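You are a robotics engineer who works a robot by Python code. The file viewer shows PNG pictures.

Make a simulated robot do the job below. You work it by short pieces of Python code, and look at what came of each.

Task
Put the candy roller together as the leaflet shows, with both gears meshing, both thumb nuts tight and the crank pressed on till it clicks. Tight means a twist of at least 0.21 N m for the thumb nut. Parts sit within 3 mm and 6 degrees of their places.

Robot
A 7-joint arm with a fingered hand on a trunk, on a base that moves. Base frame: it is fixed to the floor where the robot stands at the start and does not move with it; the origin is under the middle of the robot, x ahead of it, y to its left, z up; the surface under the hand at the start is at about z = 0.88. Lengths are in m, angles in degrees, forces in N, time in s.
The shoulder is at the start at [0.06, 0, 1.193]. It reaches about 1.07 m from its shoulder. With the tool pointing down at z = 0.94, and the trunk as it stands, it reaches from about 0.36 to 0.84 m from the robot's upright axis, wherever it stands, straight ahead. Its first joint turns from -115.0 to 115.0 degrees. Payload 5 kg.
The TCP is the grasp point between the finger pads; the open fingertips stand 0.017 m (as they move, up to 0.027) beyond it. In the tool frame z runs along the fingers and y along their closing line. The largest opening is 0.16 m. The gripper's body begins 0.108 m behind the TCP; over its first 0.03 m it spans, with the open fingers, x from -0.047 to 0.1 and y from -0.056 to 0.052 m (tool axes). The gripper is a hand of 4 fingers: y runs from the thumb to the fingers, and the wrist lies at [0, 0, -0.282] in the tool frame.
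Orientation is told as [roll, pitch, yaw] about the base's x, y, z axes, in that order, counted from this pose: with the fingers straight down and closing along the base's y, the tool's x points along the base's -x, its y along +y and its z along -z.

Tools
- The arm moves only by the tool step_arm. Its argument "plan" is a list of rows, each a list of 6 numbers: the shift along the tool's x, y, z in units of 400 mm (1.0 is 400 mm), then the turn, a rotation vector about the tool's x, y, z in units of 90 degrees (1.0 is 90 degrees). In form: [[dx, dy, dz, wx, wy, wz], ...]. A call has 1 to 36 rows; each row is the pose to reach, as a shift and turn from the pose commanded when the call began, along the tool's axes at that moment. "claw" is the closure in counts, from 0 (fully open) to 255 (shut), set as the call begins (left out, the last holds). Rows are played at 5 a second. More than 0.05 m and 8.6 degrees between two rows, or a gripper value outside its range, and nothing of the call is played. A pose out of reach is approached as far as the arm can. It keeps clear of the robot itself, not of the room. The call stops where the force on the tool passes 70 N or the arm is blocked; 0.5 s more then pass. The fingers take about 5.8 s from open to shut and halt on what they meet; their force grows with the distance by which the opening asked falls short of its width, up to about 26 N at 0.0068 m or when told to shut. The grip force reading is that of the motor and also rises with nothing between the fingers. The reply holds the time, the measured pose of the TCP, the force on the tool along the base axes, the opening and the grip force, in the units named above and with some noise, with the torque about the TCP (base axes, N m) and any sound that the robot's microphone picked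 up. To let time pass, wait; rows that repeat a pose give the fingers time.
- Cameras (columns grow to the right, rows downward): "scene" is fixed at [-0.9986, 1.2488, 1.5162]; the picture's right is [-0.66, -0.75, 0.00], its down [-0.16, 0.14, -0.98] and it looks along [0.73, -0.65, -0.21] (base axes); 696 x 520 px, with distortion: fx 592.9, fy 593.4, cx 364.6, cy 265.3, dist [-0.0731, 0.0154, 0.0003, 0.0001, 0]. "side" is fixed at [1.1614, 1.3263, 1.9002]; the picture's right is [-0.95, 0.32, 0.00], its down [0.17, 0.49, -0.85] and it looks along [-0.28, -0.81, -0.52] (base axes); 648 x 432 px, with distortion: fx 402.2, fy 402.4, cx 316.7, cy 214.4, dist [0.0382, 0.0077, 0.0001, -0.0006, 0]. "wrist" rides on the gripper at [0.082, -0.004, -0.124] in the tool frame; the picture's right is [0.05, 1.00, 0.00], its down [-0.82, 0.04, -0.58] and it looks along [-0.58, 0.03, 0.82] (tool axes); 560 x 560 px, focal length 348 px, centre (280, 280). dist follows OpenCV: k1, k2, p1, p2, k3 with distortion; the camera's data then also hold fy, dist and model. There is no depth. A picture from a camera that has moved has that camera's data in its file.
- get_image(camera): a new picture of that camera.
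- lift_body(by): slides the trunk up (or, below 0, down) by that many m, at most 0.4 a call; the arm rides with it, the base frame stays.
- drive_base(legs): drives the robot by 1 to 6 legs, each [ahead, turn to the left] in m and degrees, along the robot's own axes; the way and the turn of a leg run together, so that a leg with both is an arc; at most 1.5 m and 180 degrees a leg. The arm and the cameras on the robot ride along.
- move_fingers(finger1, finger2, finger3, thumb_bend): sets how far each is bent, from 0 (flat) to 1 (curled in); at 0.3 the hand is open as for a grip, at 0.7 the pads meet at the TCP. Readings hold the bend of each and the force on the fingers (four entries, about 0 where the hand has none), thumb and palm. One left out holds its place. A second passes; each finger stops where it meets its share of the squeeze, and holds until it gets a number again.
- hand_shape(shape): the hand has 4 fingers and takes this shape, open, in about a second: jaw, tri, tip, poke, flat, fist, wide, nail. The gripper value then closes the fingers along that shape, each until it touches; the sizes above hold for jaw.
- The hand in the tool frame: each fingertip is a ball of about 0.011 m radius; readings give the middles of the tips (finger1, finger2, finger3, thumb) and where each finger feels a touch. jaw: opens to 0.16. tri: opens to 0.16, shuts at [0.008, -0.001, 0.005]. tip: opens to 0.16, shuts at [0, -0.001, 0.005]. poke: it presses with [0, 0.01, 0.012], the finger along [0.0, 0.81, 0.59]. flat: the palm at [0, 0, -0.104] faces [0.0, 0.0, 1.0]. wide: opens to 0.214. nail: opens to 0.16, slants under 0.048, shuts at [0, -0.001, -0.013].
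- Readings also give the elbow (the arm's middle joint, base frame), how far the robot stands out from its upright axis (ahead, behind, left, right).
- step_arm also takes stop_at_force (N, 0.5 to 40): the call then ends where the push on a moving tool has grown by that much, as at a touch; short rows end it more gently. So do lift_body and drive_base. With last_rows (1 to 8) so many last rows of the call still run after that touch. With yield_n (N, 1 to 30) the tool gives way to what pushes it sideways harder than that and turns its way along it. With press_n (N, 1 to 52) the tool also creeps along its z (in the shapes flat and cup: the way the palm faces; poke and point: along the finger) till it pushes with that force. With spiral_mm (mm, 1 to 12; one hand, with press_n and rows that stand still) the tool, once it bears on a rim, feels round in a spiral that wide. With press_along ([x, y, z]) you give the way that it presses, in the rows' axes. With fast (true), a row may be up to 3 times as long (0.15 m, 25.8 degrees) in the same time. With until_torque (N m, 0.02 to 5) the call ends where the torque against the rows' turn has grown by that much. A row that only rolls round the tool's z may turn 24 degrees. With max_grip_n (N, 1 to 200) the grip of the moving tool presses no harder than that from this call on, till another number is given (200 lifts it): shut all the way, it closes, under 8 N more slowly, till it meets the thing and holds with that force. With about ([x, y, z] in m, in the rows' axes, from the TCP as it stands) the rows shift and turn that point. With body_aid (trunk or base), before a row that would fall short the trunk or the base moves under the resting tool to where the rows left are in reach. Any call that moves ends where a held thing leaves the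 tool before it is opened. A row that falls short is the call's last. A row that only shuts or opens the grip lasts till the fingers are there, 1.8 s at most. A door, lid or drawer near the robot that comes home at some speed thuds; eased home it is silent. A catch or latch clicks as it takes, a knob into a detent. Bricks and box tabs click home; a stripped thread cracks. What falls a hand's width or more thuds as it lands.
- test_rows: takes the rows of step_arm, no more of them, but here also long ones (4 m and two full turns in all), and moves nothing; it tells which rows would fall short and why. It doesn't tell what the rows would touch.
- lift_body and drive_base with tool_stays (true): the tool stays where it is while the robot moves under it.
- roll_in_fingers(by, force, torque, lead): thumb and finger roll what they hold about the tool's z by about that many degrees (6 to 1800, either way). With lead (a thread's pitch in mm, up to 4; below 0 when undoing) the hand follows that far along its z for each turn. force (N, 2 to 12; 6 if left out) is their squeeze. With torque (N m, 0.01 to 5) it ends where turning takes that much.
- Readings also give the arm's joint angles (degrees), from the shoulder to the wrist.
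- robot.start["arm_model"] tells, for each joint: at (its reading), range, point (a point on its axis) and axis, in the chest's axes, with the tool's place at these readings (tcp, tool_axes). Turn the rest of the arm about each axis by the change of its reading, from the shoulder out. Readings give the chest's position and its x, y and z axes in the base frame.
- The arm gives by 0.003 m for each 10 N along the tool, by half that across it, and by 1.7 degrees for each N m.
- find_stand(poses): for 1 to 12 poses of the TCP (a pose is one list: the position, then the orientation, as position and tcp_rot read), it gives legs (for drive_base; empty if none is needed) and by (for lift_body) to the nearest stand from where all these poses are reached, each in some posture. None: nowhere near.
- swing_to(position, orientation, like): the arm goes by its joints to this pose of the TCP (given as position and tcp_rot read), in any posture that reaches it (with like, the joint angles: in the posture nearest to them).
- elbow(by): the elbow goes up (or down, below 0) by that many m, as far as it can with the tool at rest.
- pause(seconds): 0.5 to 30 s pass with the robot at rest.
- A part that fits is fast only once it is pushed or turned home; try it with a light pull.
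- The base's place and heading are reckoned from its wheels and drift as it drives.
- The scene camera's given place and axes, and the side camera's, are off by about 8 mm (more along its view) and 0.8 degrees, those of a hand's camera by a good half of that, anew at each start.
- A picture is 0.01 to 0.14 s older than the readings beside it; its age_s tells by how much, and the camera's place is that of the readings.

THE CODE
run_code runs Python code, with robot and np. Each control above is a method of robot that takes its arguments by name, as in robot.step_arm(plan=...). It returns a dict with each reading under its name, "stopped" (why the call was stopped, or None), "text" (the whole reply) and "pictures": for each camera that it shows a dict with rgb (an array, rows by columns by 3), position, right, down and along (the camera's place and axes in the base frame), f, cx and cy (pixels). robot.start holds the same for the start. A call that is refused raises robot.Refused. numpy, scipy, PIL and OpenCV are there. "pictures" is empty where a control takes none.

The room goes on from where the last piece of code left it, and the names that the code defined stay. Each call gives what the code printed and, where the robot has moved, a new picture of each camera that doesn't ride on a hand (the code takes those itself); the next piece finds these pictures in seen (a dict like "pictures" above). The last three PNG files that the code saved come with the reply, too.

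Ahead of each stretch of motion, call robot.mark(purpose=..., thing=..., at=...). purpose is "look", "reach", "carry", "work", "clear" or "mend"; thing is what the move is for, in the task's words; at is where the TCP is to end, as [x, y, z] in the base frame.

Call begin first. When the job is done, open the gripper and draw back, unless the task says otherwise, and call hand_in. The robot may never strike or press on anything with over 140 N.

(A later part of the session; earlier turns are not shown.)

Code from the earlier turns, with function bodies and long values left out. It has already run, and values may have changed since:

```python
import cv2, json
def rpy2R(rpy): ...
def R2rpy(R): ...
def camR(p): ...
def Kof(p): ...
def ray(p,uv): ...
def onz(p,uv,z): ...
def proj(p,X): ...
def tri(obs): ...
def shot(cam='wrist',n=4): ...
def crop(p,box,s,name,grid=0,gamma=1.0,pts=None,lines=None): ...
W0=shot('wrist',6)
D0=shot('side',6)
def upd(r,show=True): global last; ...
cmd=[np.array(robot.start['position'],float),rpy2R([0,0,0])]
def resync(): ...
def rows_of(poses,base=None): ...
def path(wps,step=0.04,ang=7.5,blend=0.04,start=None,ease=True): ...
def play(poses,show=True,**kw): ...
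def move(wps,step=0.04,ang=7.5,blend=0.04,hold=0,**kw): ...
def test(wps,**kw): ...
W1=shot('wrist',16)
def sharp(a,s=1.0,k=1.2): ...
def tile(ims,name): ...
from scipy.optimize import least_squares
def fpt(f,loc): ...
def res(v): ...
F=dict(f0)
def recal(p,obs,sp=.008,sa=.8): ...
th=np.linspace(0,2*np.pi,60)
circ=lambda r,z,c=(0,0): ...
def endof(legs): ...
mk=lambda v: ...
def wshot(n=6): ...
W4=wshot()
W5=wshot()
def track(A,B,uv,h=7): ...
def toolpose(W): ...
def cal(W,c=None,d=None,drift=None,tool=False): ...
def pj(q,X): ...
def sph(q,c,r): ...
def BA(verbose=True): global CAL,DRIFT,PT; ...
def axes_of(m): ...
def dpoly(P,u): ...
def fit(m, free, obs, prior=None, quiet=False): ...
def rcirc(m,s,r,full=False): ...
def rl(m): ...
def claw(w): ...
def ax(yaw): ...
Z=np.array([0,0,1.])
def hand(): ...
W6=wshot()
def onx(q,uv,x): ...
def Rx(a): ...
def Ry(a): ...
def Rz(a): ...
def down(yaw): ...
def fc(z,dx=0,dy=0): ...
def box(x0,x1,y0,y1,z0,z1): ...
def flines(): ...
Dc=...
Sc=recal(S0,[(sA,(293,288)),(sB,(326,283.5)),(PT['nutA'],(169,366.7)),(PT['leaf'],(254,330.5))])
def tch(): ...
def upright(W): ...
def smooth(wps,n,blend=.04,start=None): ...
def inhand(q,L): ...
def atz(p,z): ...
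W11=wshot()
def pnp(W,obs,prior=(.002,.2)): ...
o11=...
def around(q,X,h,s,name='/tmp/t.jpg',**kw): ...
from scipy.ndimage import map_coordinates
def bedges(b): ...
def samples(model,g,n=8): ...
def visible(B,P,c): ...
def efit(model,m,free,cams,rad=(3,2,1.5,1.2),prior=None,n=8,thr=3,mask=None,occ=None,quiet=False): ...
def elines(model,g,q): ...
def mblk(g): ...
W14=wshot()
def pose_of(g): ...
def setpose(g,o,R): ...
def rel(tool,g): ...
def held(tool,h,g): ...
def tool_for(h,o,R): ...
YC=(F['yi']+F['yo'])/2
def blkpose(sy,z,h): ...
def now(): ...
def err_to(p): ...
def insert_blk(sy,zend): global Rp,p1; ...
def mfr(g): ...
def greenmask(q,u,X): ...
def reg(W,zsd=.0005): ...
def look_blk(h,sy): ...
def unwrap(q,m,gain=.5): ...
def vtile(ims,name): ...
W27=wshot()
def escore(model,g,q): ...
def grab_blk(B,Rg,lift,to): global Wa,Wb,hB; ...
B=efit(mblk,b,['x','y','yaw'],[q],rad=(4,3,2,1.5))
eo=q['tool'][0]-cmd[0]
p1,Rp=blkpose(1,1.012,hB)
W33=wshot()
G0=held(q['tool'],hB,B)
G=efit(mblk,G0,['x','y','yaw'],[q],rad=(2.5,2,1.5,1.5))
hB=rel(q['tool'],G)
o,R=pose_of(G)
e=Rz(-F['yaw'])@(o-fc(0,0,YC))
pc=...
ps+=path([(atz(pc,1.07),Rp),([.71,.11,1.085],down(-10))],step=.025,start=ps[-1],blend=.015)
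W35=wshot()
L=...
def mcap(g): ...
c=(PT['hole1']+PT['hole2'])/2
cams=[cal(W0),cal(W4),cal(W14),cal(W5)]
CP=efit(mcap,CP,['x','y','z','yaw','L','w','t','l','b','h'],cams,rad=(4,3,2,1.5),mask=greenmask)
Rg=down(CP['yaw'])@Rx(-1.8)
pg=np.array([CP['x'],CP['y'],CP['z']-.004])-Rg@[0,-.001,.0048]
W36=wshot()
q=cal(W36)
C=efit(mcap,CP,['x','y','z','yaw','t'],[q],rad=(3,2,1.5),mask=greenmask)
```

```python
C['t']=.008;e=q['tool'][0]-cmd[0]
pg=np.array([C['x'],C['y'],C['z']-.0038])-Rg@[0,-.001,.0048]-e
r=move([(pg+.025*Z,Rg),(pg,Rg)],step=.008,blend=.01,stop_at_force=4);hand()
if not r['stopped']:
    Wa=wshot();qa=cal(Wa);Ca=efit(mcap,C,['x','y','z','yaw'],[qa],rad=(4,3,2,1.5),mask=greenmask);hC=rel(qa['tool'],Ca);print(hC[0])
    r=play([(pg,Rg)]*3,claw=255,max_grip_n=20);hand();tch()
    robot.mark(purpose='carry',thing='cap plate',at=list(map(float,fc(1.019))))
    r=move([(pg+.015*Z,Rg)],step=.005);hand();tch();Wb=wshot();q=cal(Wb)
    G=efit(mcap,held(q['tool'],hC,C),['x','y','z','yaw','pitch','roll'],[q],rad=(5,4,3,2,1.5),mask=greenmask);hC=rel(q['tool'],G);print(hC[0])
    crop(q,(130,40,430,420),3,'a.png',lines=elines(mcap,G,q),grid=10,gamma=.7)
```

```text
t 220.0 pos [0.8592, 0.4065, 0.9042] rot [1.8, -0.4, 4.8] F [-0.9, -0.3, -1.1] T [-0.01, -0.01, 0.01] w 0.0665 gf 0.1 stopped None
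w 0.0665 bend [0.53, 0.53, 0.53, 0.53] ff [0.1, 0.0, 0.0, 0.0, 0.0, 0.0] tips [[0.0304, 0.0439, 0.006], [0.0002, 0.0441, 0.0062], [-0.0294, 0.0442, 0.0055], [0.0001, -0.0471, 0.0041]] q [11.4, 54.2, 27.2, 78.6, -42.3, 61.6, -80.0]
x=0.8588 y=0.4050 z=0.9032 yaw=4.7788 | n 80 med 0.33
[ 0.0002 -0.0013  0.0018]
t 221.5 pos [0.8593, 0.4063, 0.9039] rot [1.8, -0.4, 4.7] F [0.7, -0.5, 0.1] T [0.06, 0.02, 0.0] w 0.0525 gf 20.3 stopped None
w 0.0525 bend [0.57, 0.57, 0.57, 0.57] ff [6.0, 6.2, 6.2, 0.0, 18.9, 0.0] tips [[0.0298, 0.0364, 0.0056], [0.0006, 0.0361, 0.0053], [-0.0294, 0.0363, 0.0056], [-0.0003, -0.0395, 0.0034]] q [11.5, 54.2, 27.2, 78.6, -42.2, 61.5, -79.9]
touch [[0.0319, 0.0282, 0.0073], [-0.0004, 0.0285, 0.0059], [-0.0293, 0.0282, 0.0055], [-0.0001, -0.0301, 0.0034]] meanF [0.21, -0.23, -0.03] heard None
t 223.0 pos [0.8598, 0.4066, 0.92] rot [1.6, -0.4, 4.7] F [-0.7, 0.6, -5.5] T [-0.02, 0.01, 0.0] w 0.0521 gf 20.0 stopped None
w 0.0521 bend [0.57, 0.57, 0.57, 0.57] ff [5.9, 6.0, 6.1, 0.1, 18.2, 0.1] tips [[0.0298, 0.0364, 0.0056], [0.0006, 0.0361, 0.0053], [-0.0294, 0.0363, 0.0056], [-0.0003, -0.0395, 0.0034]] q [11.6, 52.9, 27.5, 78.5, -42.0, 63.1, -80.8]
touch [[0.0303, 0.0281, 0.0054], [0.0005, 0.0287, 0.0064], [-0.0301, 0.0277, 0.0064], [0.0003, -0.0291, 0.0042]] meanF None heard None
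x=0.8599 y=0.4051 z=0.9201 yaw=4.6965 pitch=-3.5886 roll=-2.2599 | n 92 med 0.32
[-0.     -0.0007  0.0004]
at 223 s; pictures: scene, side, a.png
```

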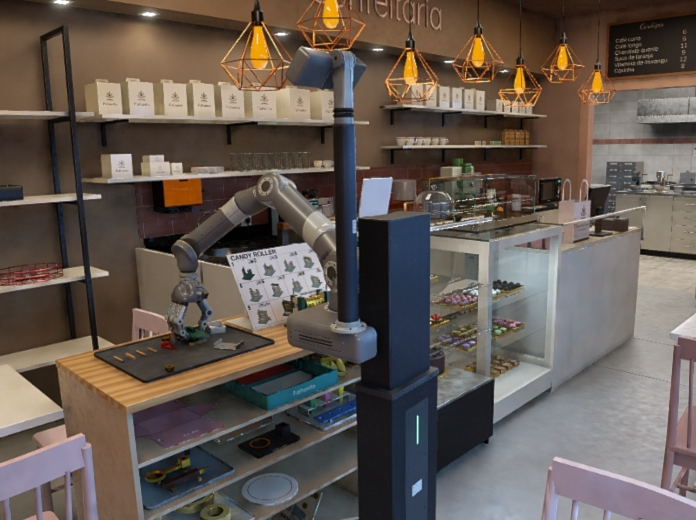

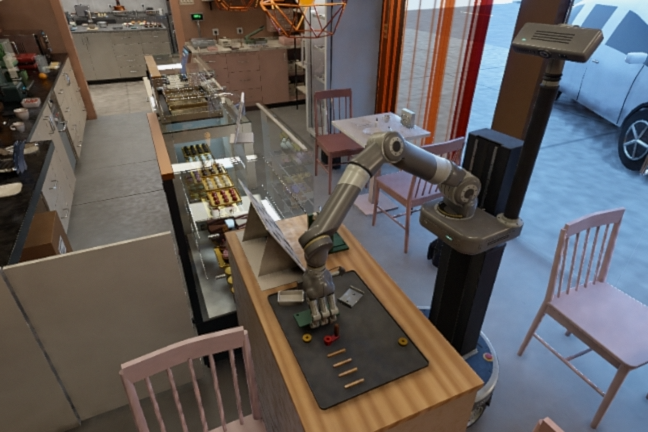

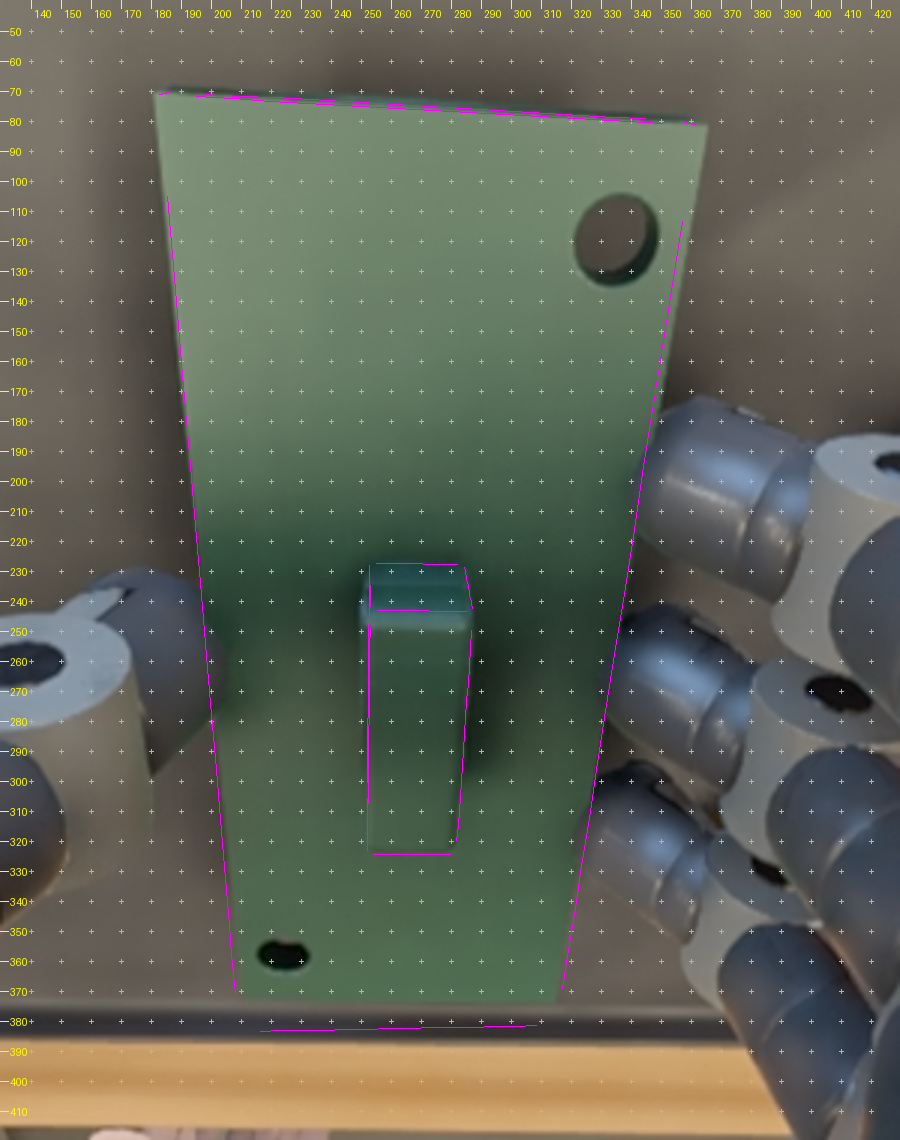

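```python
G=held(q['tool'],rel(qa['tool'],Ca),C);G.update(hx=.060,hy=.021)
G=fit(G,['x','y','z','yaw','pitch','roll','hx','hy'],[(q,'p',('-L','-w',0),(180.5,70.5)),(q,'p',('-L','w',0),(366,81)),(q,'p',('L','-w',0),(210.3,373)),(q,'p',('L','w',0),(315,373.5)),(q,'p',('-hx','hy',0),(334.8,119.6)),(q,'p',('hx','-hy',0),(224.2,357.8))]);hC=rel(q['tool'],G);print(hC[0])
def caplines(G,q):
    o,R=pose_of(G);return elines(mcap,G,q)+[o+np.c_[s*G['hx']+.0047*np.cos(th),-s*G['hy']+.0047*np.sin(th),0*th]@R.T for s in(1,-1)]
p1,Rp=tool_for(hC,fc(F['zstud']+.008+.003),Rz(F['yaw']-90));print(p1,R2rpy(Rp))
if abs(G['pitch'])<1.5 and abs(G['roll'])<1.5:
    r=play(smooth([(pg+[-.005,0,.08],Rg),([.735,.27,1.03],down(-60)@Rx(-1.8)),([.708,.15,1.078],Rp),(atz(p1,1.078),Rp),(p1,Rp)],36,blend=.03));hand()
    W37=wshot();q=cal(W37);G=held(q['tool'],hC,G)
    st=[fpt(F,(s*F['xstud'],s*YC,F['zstud']))+np.c_[.003*np.cos(th),.003*np.sin(th),0*th] for s in(1,-1)]
    crop(q,(130,30,430,420),3.5,'a.png',lines=caplines(G,q)+st+[[fpt(F,p) for p in box(-F['xf'],F['xb'],-F['yb'],F['yb'],F['zb'],F['zb'])[0]]],grid=10,gamma=.7);print(q['tool'][0]-cmd[0])
```

```text
x=0.8595(0.0001) y=0.4051(0.0001) z=0.9190(0.0002) yaw=4.7042(0.0667) pitch=0.3180(0.1612) roll=-0.2716(0.3724) hx=0.0597(0.0001) hy=0.0206(0.0001) | rms 0.37 max 0.66
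[ 0.0004 -0.0006  0.0015]
[0.707  0.0018 1.0504] [  1.904   -0.6554 -88.1735]
t 230.6 pos [0.7068, 0.0022, 1.0506] rot [2.6, -0.7, -88.2] F [-0.3, -0.2, -4.0] T [0.03, -0.02, -0.02] w 0.0521 gf 20.3 stopped None
w 0.0521 bend [0.57, 0.57, 0.57, 0.57] ff [6.0, 6.0, 6.1, 0.0, 18.2, 0.0] tips [[0.0298, 0.0364, 0.0056], [0.0006, 0.0361, 0.0053], [-0.0294, 0.0363, 0.0056], [-0.0003, -0.0395, 0.0034]] q [41.7, 21.3, 8.0, 106.2, -18.9, 58.5, -39.5]
[-0.0003 -0.0002  0.0008]
at 231 s; pictures: scene, side, a.png
```

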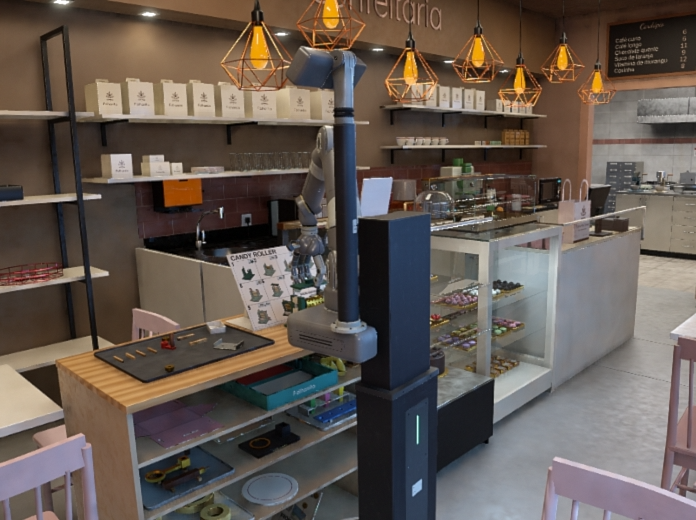

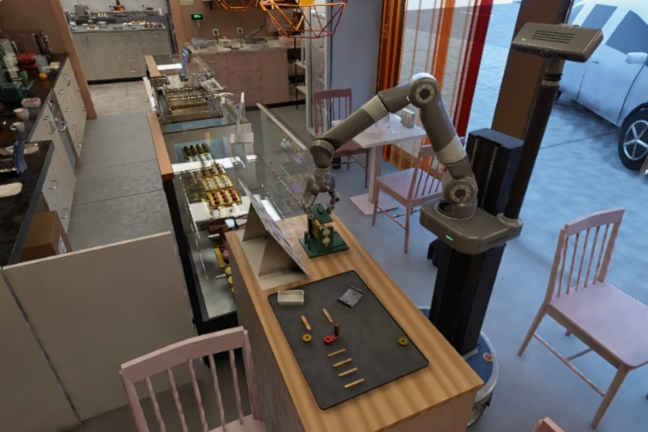

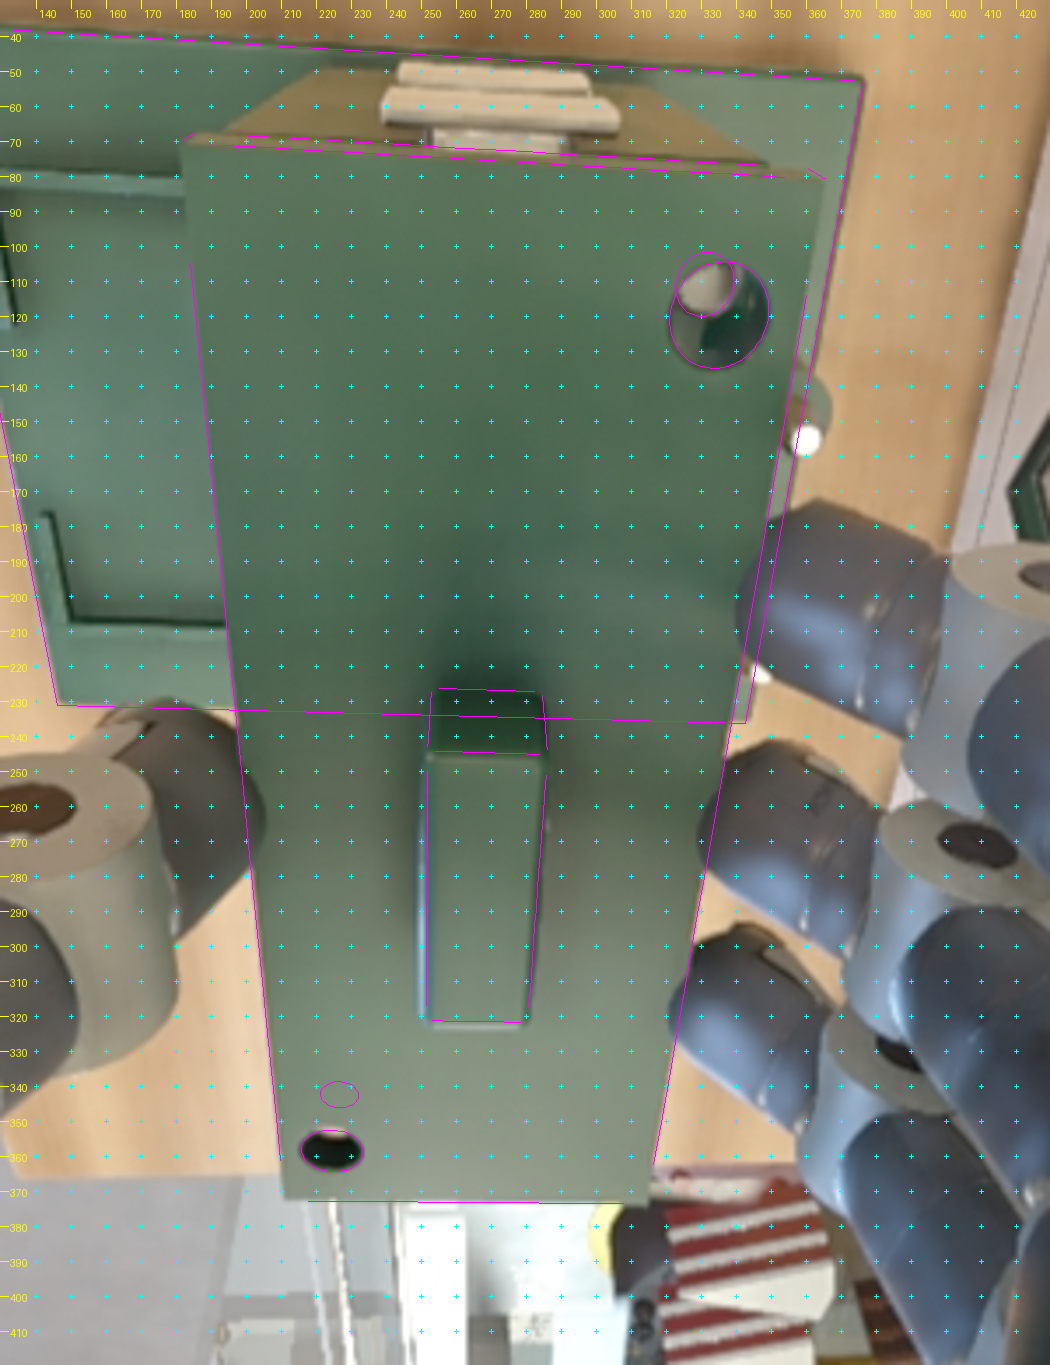

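```python
o,R=pose_of(G);e=fc(0)-o;print(e,G['yaw'],G['roll'],G['pitch'])
pc=cmd[0]+[e[0],e[1],0]
r=move([(pc-.001*Z,Rp),(pc-(o[2]-1.0182+.002)*Z,Rp)],step=.003,blend=.0005,stop_at_force=7,hold=1);hand();tch()
W38=wshot();q=cal(W38);G=held(q['tool'],hC,G);print(pose_of(G)[0]-fc(0))
crop(q,(130,30,430,420),2.5,'a.png',lines=caplines(G,q)+st,gamma=.7)
```

```text
[ 0.0003  0.0002 -1.0497] -88.21389774120381 0.5850828382692771 -0.07341493564847354
t 233.9 pos [0.7077, 0.0029, 1.0205] rot [2.4, -0.7, -88.2] F [0.4, 2.6, -3.5] T [0.07, 0.02, 0.04] w 0.0527 gf 20.3 stopped stopped in row 14: the force on the tool changed by as much as was asked; the commanded pose now lies on the row's line, as far along as the tool got

w 0.0527 bend [0.57, 0.57, 0.57, 0.57] ff [6.3, 7.2, 6.8, 0.0, 19.7, 0.0] tips [[0.0298, 0.0364, 0.0056], [0.0006, 0.0361, 0.0053], [-0.0294, 0.0363, 0.0056], [-0.0003, -0.0395, 0.0034]] q [41.3, 23.9, 7.7, 107.4, -18.0, 54.3, -38.0]
touch [[0.0309, 0.0272, 0.006], [0.0, 0.0273, 0.006], [-0.0297, 0.028, 0.0056], [0.0001, -0.0303, 0.0039]] meanF None heard None
[ 0.0004 -0.0001  1.0199]
at 234 s; pictures: scene, side, a.png
```

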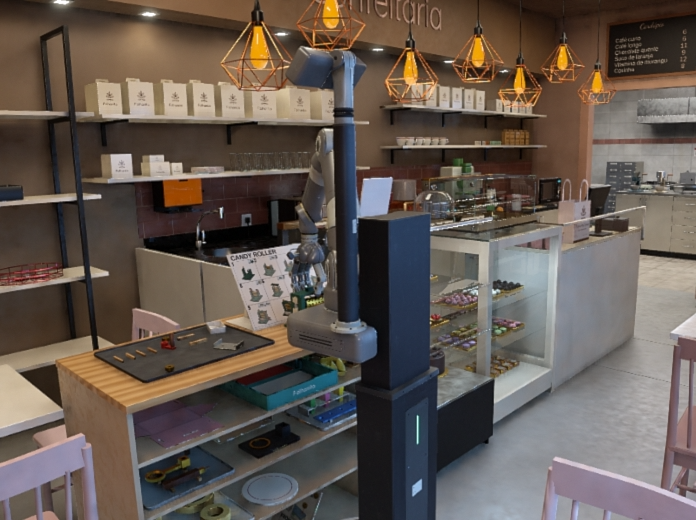

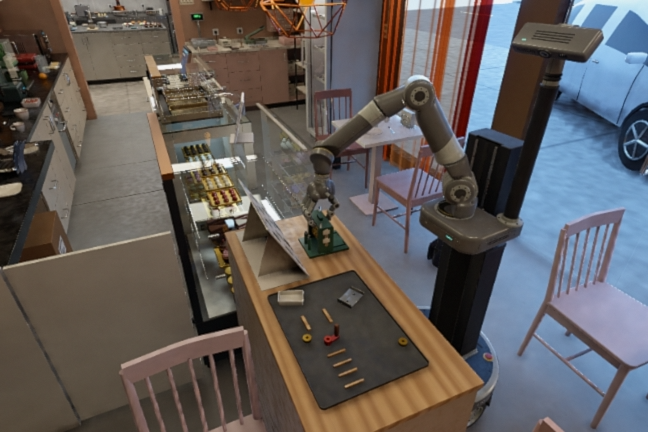

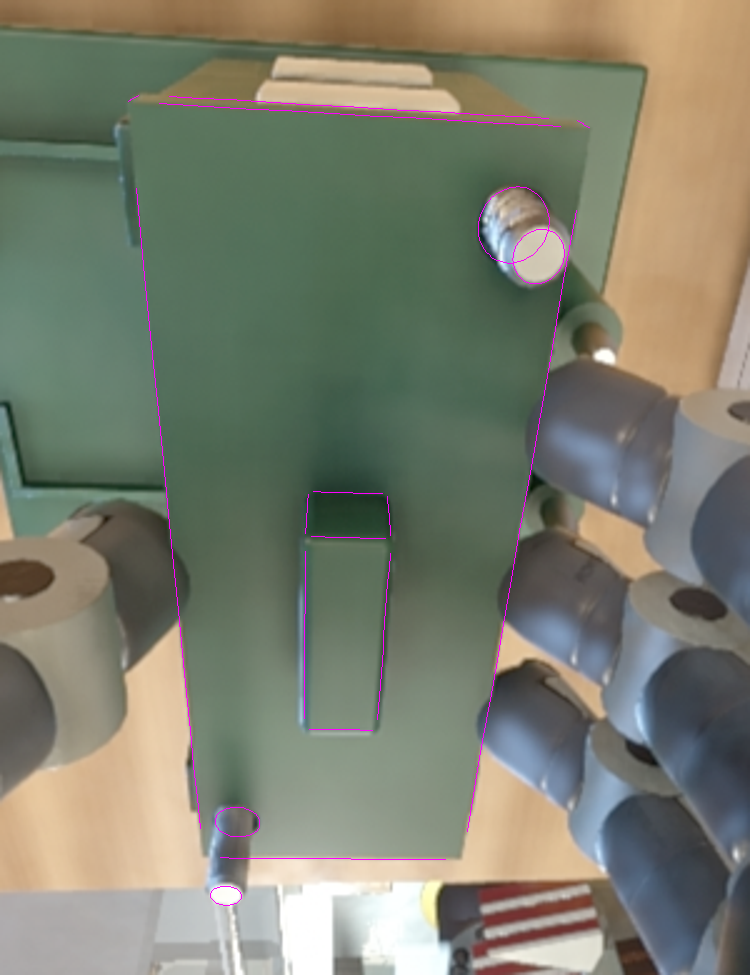

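```python
cmd[0]=atz(pc,q['tool'][0][2]-.0003);cmd[1]=Rp
robot.mark(purpose='clear',thing='cap plate',at=[.70,.04,1.085])
ps=[(cmd[0]-.0008*Z,Rp)]*3
ps+=path([(atz(pc,1.07),Rp),([.70,.04,1.085],Rp)],step=.02,start=ps[-1],blend=.015)
r=play(ps,claw=claw(.075));W39=wshot();q=cal(W39)
Cf=efit(mcap,setpose(dict(G),fc(1.019),Rz(F['yaw']-90)),['x','y','z','yaw'],[q],rad=(2,1.5,1.2));print(q['tool'][0]-cmd[0])
tile([around(cal(W27),PT['nutA']-.005*Z,30,8,gamma=.5),around(cal(W6),PT['nutA']-.005*Z,24,10,gamma=.5),around(Sc,PT['nutA']-.005*Z,10,24,gamma=.5,grid=0),around(q,fc(1.02),120,2,lines=elines(mcap,Cf,q),grid=0)],'a.png')
# thread pitch from the close view of the right stud
q11=pnp(W11,o11);zz=np.linspace(1.011,1.037,520);rows=[]
for a in np.radians(np.linspace(-130,20,150)):
    u=pj(q11,fc(0,-F['xstud'],-YC)+np.c_[zz*0+.004*np.cos(a),zz*0+.004*np.sin(a),zz]);rows.append(map_coordinates(W11['rgb'].mean(2),[u[:,1],u[:,0]],order=3))
rows=np.array(rows);sp=abs(np.fft.rfft((rows-cv2.GaussianBlur(rows,(81,1),0))*np.hanning(520),4096,axis=1)).mean(0);fr=np.fft.rfftfreq(4096,.05);k=(fr>.3)&(fr<1.5);print('pitch mm',1/fr[k][sp[k].argmax()])
tile([crop(W1,(155,318,185,345),18,'/tmp/t.jpg').rotate(180),crop(W11,(360,195,505,375),3,'/tmp/t.jpg',gamma=1.5)],'b.png')
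```

```text
t 237.1 pos [0.6991, 0.0389, 1.0858] rot [2.5, -0.8, -88.1] F [-0.6, 0.4, 0.1] T [0.0, 0.01, 0.02] w 0.0745 gf 0.0 stopped None
x=0.7055 y=0.0023 z=1.0215 yaw=-88.2357 | n 107 med 0.29
[-0.0007 -0.0009  0.0004]
pnp [ 0.0006  0.0006 -0.0004  0.0018  0.1208 -0.1981] rms 0.97
pitch mm 1.204705882352941
at 237 s; pictures: scene, side, a.png, b.png
```

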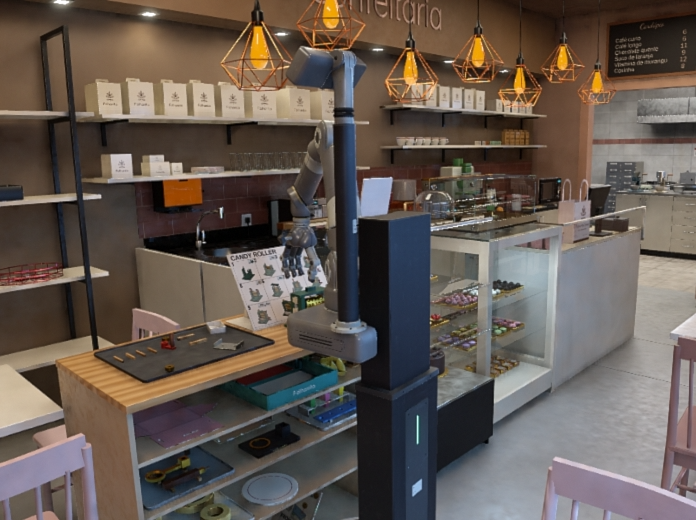

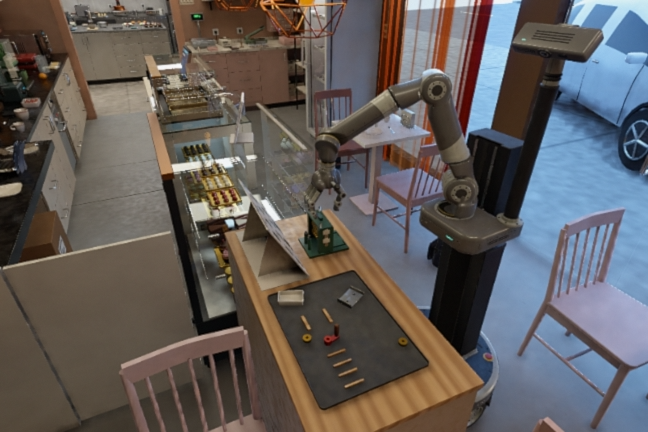

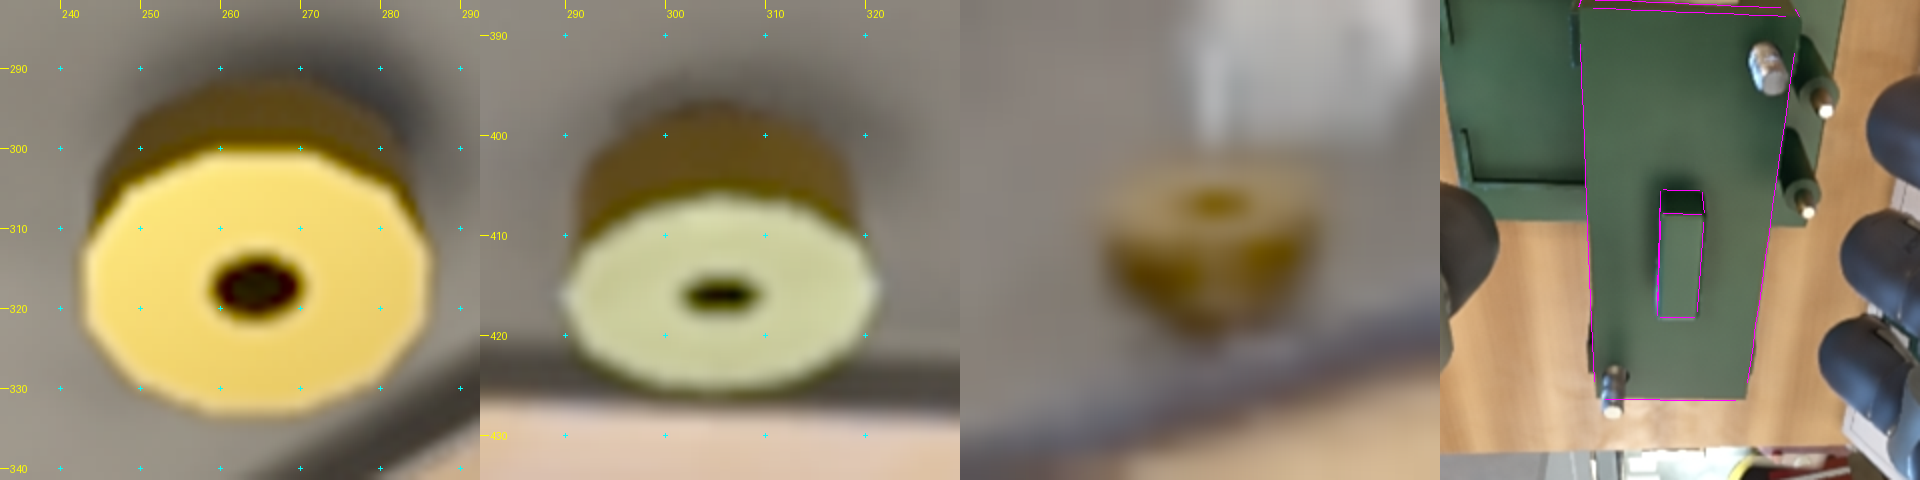

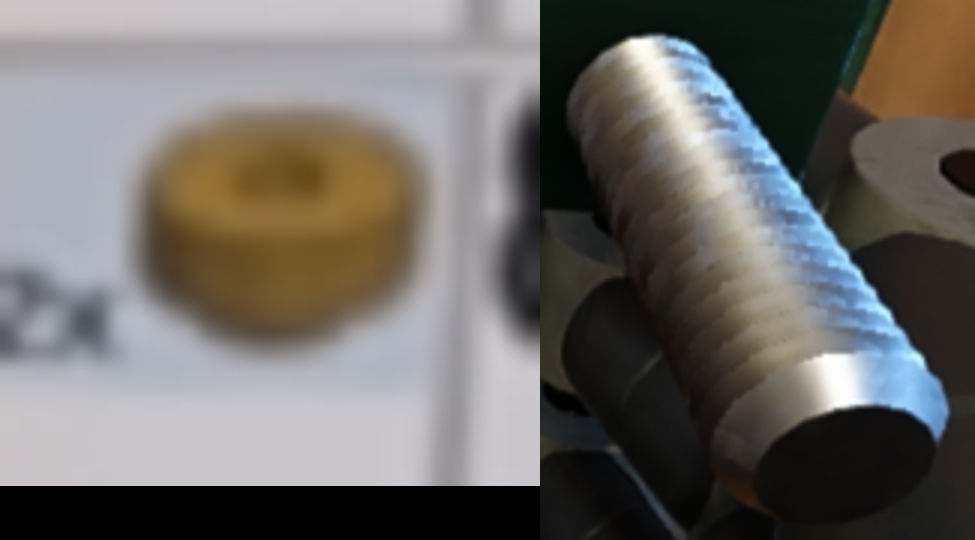

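```python
def nutfit(q,X,h=None):
    u0=proj(q,X)[0];a=q['rgb'].astype(float);h=h or int(.022*347/np.linalg.norm(X-q['position'])*1.3)
    # top face outline by radial edge search on the plane z=X[2]
    A=np.radians(np.arange(0,360,3));c=np.array(X,float)
    for it in range(3):
        rr=np.linspace(.009,.0185,96);P=c+np.stack([np.outer(np.cos(A),rr),np.outer(np.sin(A),rr),np.zeros((len(A),len(rr)))],-1)
        U=pj(q,P.reshape(-1,3));I=map_coordinates(a[...,0]+a[...,1]-a[...,2],[U[:,1],U[:,0]],order=1).reshape(len(A),-1);Gd=I[:,:-4]-I[:,4:];re=rr[2:-2][Gd.argmax(1)]
        E=c[:2]+np.c_[np.cos(A),np.sin(A)]*re[:,None];best=None
        for y0 in(0,10,20):
            def rs(v):
                d=E-v[:2];an=np.arctan2(d[:,1],d[:,0])-np.radians(v[3]);an=(an+np.pi/12)%(np.pi/6)-np.pi/12;return np.hypot(*d.T)*np.cos(an)-v[2]
            s=least_squares(rs,[c[0],c[1],.014,y0],loss='cauchy',f_scale=.0002,x_scale=[.001,.001,.001,5])
            if best is None or s.cost<best.cost:best=s
        c[:2]=best.x[:2]
    print('nut',c,'af/2 %.4f flat %.1f med %.5f'%(best.x[2],best.x[3]%30,np.median(abs(best.fun))));return c,best.x[2],best.x[3]%30
for W in(W27,W5,W6,W14): nutfit(cal(W),PT['nutA'])
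nutfit(cal(W5),PT['nutB'])
cA,rA,fA=nutfit(cal(W27),PT['nutA'])
yawA=fA-30 if fA>19 else fA;Rg=down(yawA)
robot.mark(purpose='reach',thing='thumb nut',at=[float(cA[0]),float(cA[1]),.897])
upd(robot.hand_shape(shape='nail'));hand()
r=play(smooth([([.66,.3,1.075],down(-45)),(cA+.1*Z,Rg),(cA+.04*Z,Rg)],24,blend=.05),claw=claw(.039));hand()
W40=wshot();q=cal(W40);print(q['tool'][0]-cmd[0]);nutfit(q,cA)
crop(q,(0,100,560,460),2.5,'a.png',gamma=.7,lines=[q['tool'][0]+sph(cal(W40,tool=True),t,.011)@q['tool'][1].T for t in W40['tips'][[1,3]]])
S=shot('scene',8);crop(S,(110,280,210,385),8,'b.png',gamma=.7)
```

```text
nut [0.6367 0.5865 0.9   ] af/2 0.0139 flat 24.5 med 0.00016
nut [0.6371 0.5868 0.9   ] af/2 0.0139 flat 28.5 med 0.00025
nut [0.6374 0.5871 0.9   ] af/2 0.0139 flat 24.4 med 0.00023
nut [0.639  0.5855 0.9   ] af/2 0.0137 flat 30.0 med 0.00027
nut [0.9169 0.4746 0.9006] af/2 0.0138 flat 4.2 med 0.00014
nut [0.6367 0.5865 0.9   ] af/2 0.0139 flat 24.5 med 0.00016
t 238.0 pos [0.6991, 0.0386, 1.0858] rot [2.5, -0.8, -88.1] F [-0.5, 1.1, 0.0] T [-0.02, 0.0, -0.02] w 0.1596 gf 0.1 stopped None
w 0.1596 bend [0.08, 0.3, 0.07, 0.3] ff [0.0, 0.1, 0.0, 0.1, 0.1, 0.0] tips [[0.03, 0.1179, -0.0102], [-0.0001, 0.0898, 0.007], [-0.0301, 0.1194, -0.0097], [0.0004, -0.0909, 0.0048]] q [38.7, 16.2, 8.5, 108.2, -19.5, 62.3, -37.5]
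t 243.3 pos [0.6364, 0.5857, 0.939] rot [-0.2, -0.5, -5.4] F [0.3, 0.5, -0.5] T [-0.03, -0.02, -0.02] w 0.0388 gf 0.1 stopped None
w 0.0388 bend [0.01, 0.65, 0.02, 0.5] ff [0.0, 0.1, 0.0, 0.0, 0.1, 0.0] tips [[0.0296, 0.1253, -0.0156], [0.0001, 0.0308, -0.0119], [-0.0294, 0.1227, -0.0129], [0.0, -0.0316, -0.0137]] q [-8.6, 38.9, 30.2, 103.0, -41.0, 52.8, -35.7]
[-0.0003 -0.0005 -0.0007]
nut [0.6363 0.5874 0.9   ] af/2 0.0137 flat 25.2 med 0.00007
at 243 s; pictures: scene, side, a.png, b.png
```

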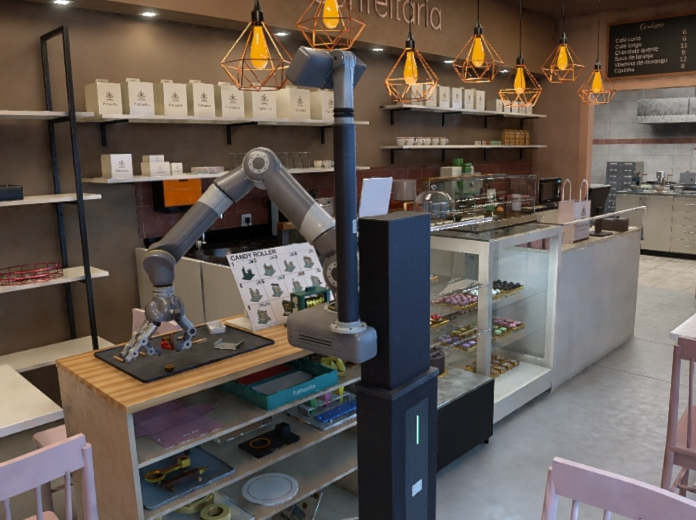

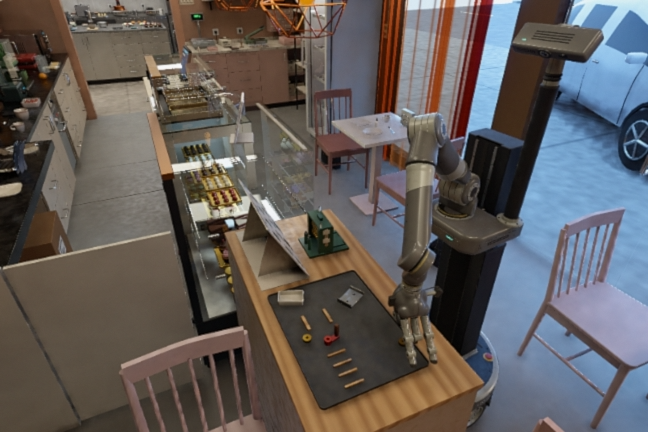

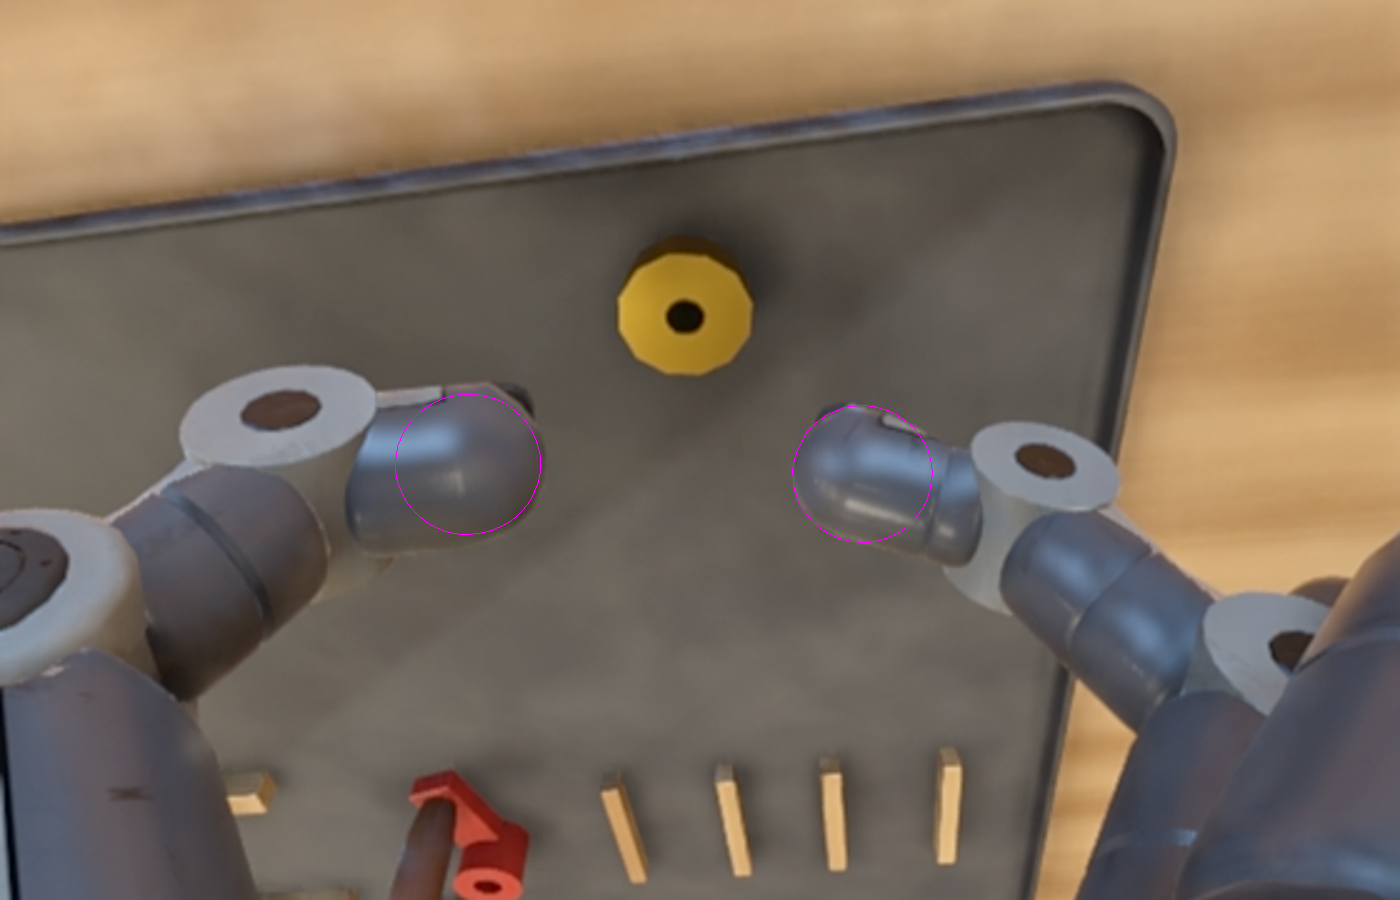

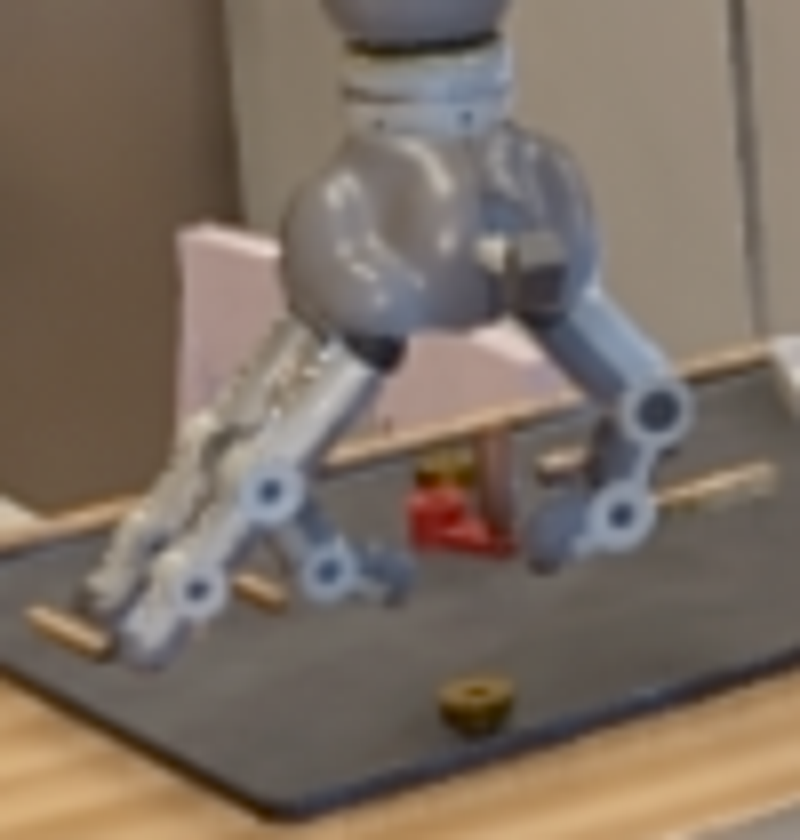

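```python
def grab_nut(c,yaw,to):
    global Wa,Wb,zmat
    Rg=down(yaw)@Rx(-1.0)@Ry(.5);e=(now()[0]-cmd[0])*[1,1,.5]
    pg=np.array([c[0],c[1],.8885])-Rg@[0,-.0005,0]-e
    r=move([(pg+.02*Z,Rg),(pg,Rg)],step=.008,blend=.01,stop_at_force=3)
    r=play([(cmd[0].copy(),cmd[1].copy())]*3,press_n=3);hand();tch();Wa=wshot();zmat=cal(Wa)['tool'][0][2]
    r=play([(cmd[0].copy(),cmd[1].copy())]*6,press_n=3,claw=255,max_grip_n=6);hand();tch()
    robot.mark(purpose='carry',thing='thumb nut',at=list(map(float,to)))
    r=play([(cmd[0]+Z*h,cmd[1].copy()) for h in(.004,.012,.02,.026)]);hand();tch();Wb=wshot()
    tile([crop(W,(190,170,350,300),5,'/tmp/t.jpg',grid=10,gamma=.6) for W in(Wa,Wb)],'a.png');print(zmat)
sP=fpt(F,(F['xstud'],YC,F['zstud']));sM=fpt(F,(-F['xstud'],-YC,F['zstud']))
grab_nut([.6363,.5874],-4.8,sP)
```

```text
t 245.9 pos [0.6373, 0.5885, 0.8885] rot [0.7, 0.2, -4.8] F [0.4, 0.7, -0.2] T [-0.02, 0.01, 0.0] w 0.0388 gf 0.1 stopped None
t 246.9 pos [0.6366, 0.589, 0.8835] rot [0.7, 0.2, -4.8] F [0.3, -0.3, 0.2] T [0.03, -0.01, 0.0] w 0.0388 gf 0.0 stopped None

w 0.0388 bend [0.01, 0.65, 0.02, 0.5] ff [0.0, 0.0, 0.0, 0.1, 0.0, 0.0] tips [[0.0296, 0.1253, -0.0156], [0.0001, 0.0308, -0.0119], [-0.0294, 0.1227, -0.0129], [0.0, -0.0316, -0.0137]] q [-9.9, 44.5, 27.9, 103.0, -42.0, 46.0, -32.6]
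touch None meanF [-0.06, 0.16, -0.08] heard None
t 249.7 pos [0.6357, 0.5919, 0.8851] rot [1.7, 0.1, -4.5] F [-0.1, 3.7, 4.3] T [0.48, -0.02, 0.09] w 0.0216 gf 6.1 stopped None

w 0.0216 bend [0.17, 0.71, 0.16, 0.54] ff [3.0, 4.6, 4.4, 0.1, 4.5, 0.1] tips [[0.0304, 0.1058, -0.0015], [-0.0002, 0.0203, -0.0121], [-0.0303, 0.1083, -0.002], [-0.0005, -0.0265, -0.0137]] q [-9.3, 44.5, 28.4, 103.4, -41.6, 44.8, -32.7]
touch [[0.0303, 0.1062, 0.0076], [-0.0011, 0.0109, -0.0112], [-0.0325, 0.0974, -0.0038], [0.0005, -0.0147, -0.0148]] meanF [-0.05, 4.18, 4.0] heard None
t 251.0 pos [0.6372, 0.5886, 0.9096] rot [0.7, 0.1, -4.8] F [0.0, 0.6, 0.1] T [-0.01, 0.0, 0.01] w 0.0216 gf 5.8 stopped None
w 0.0216 bend [0.22, 0.71, 0.22, 0.54] ff [0.0, 4.4, 0.1, 0.0, 4.6, 0.0] tips [[0.0298, 0.1001, 0.0012], [-0.0002, 0.0203, -0.0121], [-0.0308, 0.1001, 0.0032], [-0.0005, -0.0265, -0.0137]] q [-9.0, 42.0, 29.1, 103.1, -41.0, 48.7, -34.6]
touch [None, [-0.0014, 0.0111, -0.0121], None, [0.0017, -0.0149, -0.0139]] meanF None heard None
0.8842278050887853
at 251 s; pictures: scene, side, a.png
```

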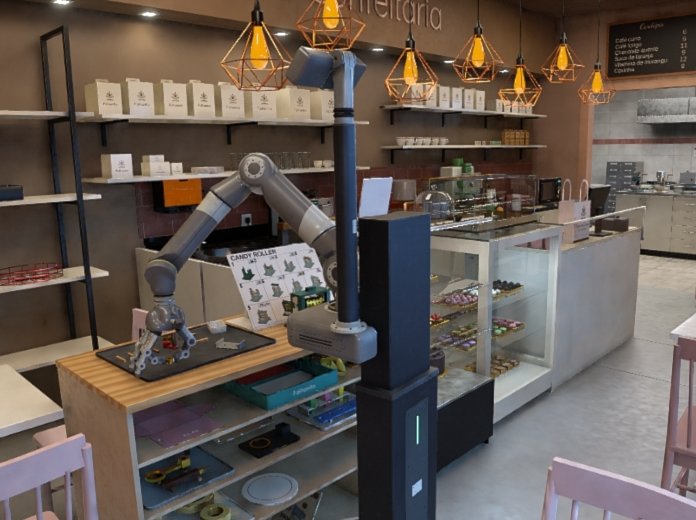

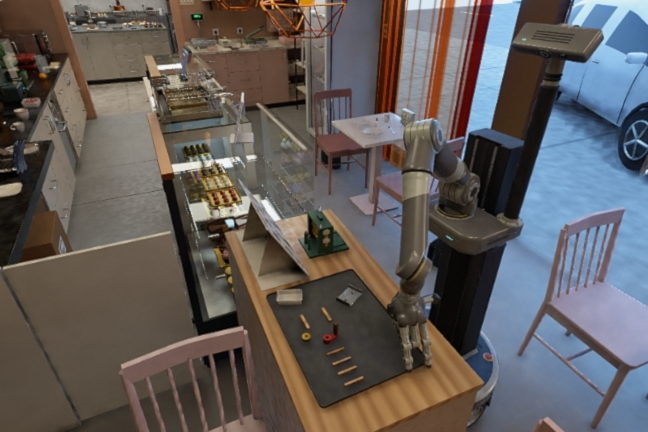

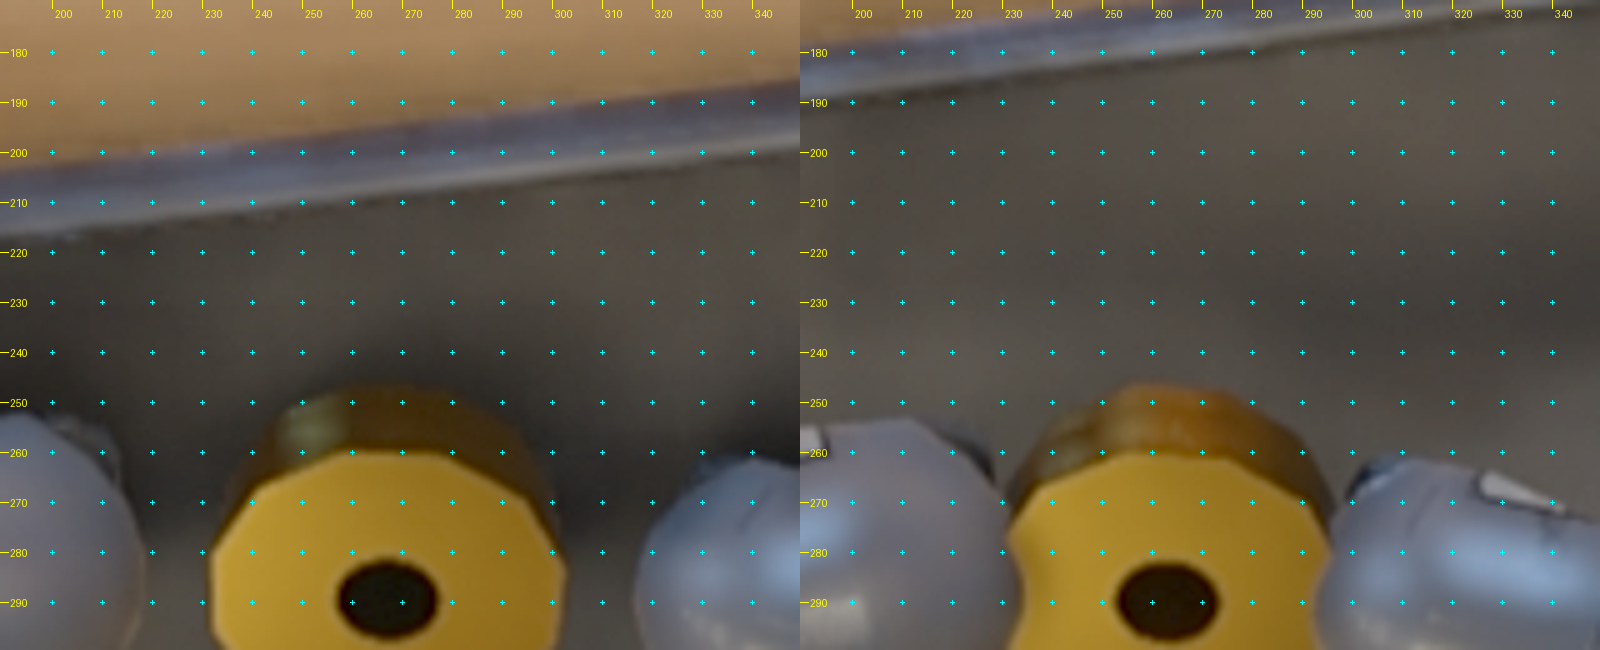

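```python
D=shot('side',8)
for n,uv,z in[('nutB',(306.5,337.3),.9),('tray',(290,297),.9),('crank',(328,339),.9),('corner',(426,362),.888),('corner',(323,407),.888),('chute',(349,296),.89)]:
    u2=track(Wprev:=seen['side'] if False else D0,D,[uv])[0];print(n,onz(Dc,u2,z)-onz(Dc,uv,z))
def nutpose(q,X,yaw0,tilt=1.5):
    a=q['rgb'].astype(float);g=dict(x=X[0],y=X[1],z=X[2],yaw=yaw0,roll=0,pitch=0);A=np.radians(np.arange(0,360,2.5));an=(A+np.pi/12)%(np.pi/6)-np.pi/12;r0=.01378/np.cos(an)
    k=abs(np.sin(A+np.radians(yaw0)-np.arctan2(q['along'][1],q['along'][0])))<.92;A=A[k];r0=r0[k];d=np.c_[np.cos(A),np.sin(A),0*A];I0=a[...,0]+a[...,1]-1.5*a[...,2]
    for w in(.003,.002,.001,.001):
        R,o=axes_of(g);ss=np.linspace(-w,w,41);U=pj(q,(o+(d[:,None]*(r0[:,None]+ss)[...,None])@R.T).reshape(-1,3));I=map_coordinates(I0,[U[:,1],U[:,0]],order=3).reshape(len(A),-1)
        i=(I[:,:-4]-I[:,4:]).argmax(1)+2;E=U.reshape(len(A),-1,2)[np.arange(len(A)),i]
        def rs(v):
            h=dict(zip(g,v));R,o=axes_of(h);V_=np.array([ray(q,e)[1] for e in E]) if 0 else (np.c_[(E-279.5)/q['f'],np.ones(len(E))]@camR(q));t=((o-q['position'])@R[:,2])/(V_@R[:,2]);P=(q['position']+V_*t[:,None]-o)@R
            an=(np.arctan2(P[:,1],P[:,0])+np.pi/12)%(np.pi/6)-np.pi/12;return np.r_[(np.hypot(P[:,0],P[:,1])*np.cos(an)-.01378)/.0002,(h['z']-X[2])/.0005,h['roll']/tilt,h['pitch']/tilt]
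        s=least_squares(rs,list(g.values()),x_scale='jac',loss='cauchy');g=dict(zip(g,map(float,s.x)))
    print({k:round(v,4) for k,v in g.items()},'med',np.median(abs(s.fun)).round(2));return g
ua=upright(Wa);na=nutpose(ua,onz(ua,(267,289.5),.0158),0,3)
ub=upright(Wb);nb=nutpose(ub,onz(ub,(263.3,290),.0158),0,3)
```

```text
nutB [ 0.0009 -0.0072  0.    ]
tray [ 0.0032 -0.0045  0.    ]
crank [ 0.0011 -0.0017  0.    ]
corner [-0.0009  0.0034  0.    ]
corner [-0.0015 -0.0052  0.    ]
chute [-0.0041  0.0025  0.    ]
{'x': -0.0002, 'y': -0.0002, 'z': 0.0146, 'yaw': 0.5247, 'roll': -0.7229, 'pitch': -0.1828} med 0.21
{'x': 0.0003, 'y': -0.0018, 'z': 0.0142, 'yaw': -1.4388, 'roll': -0.8495, 'pitch': -0.2996} med 0.24
at 251 s; pictures: none, as the robot has not moved
```

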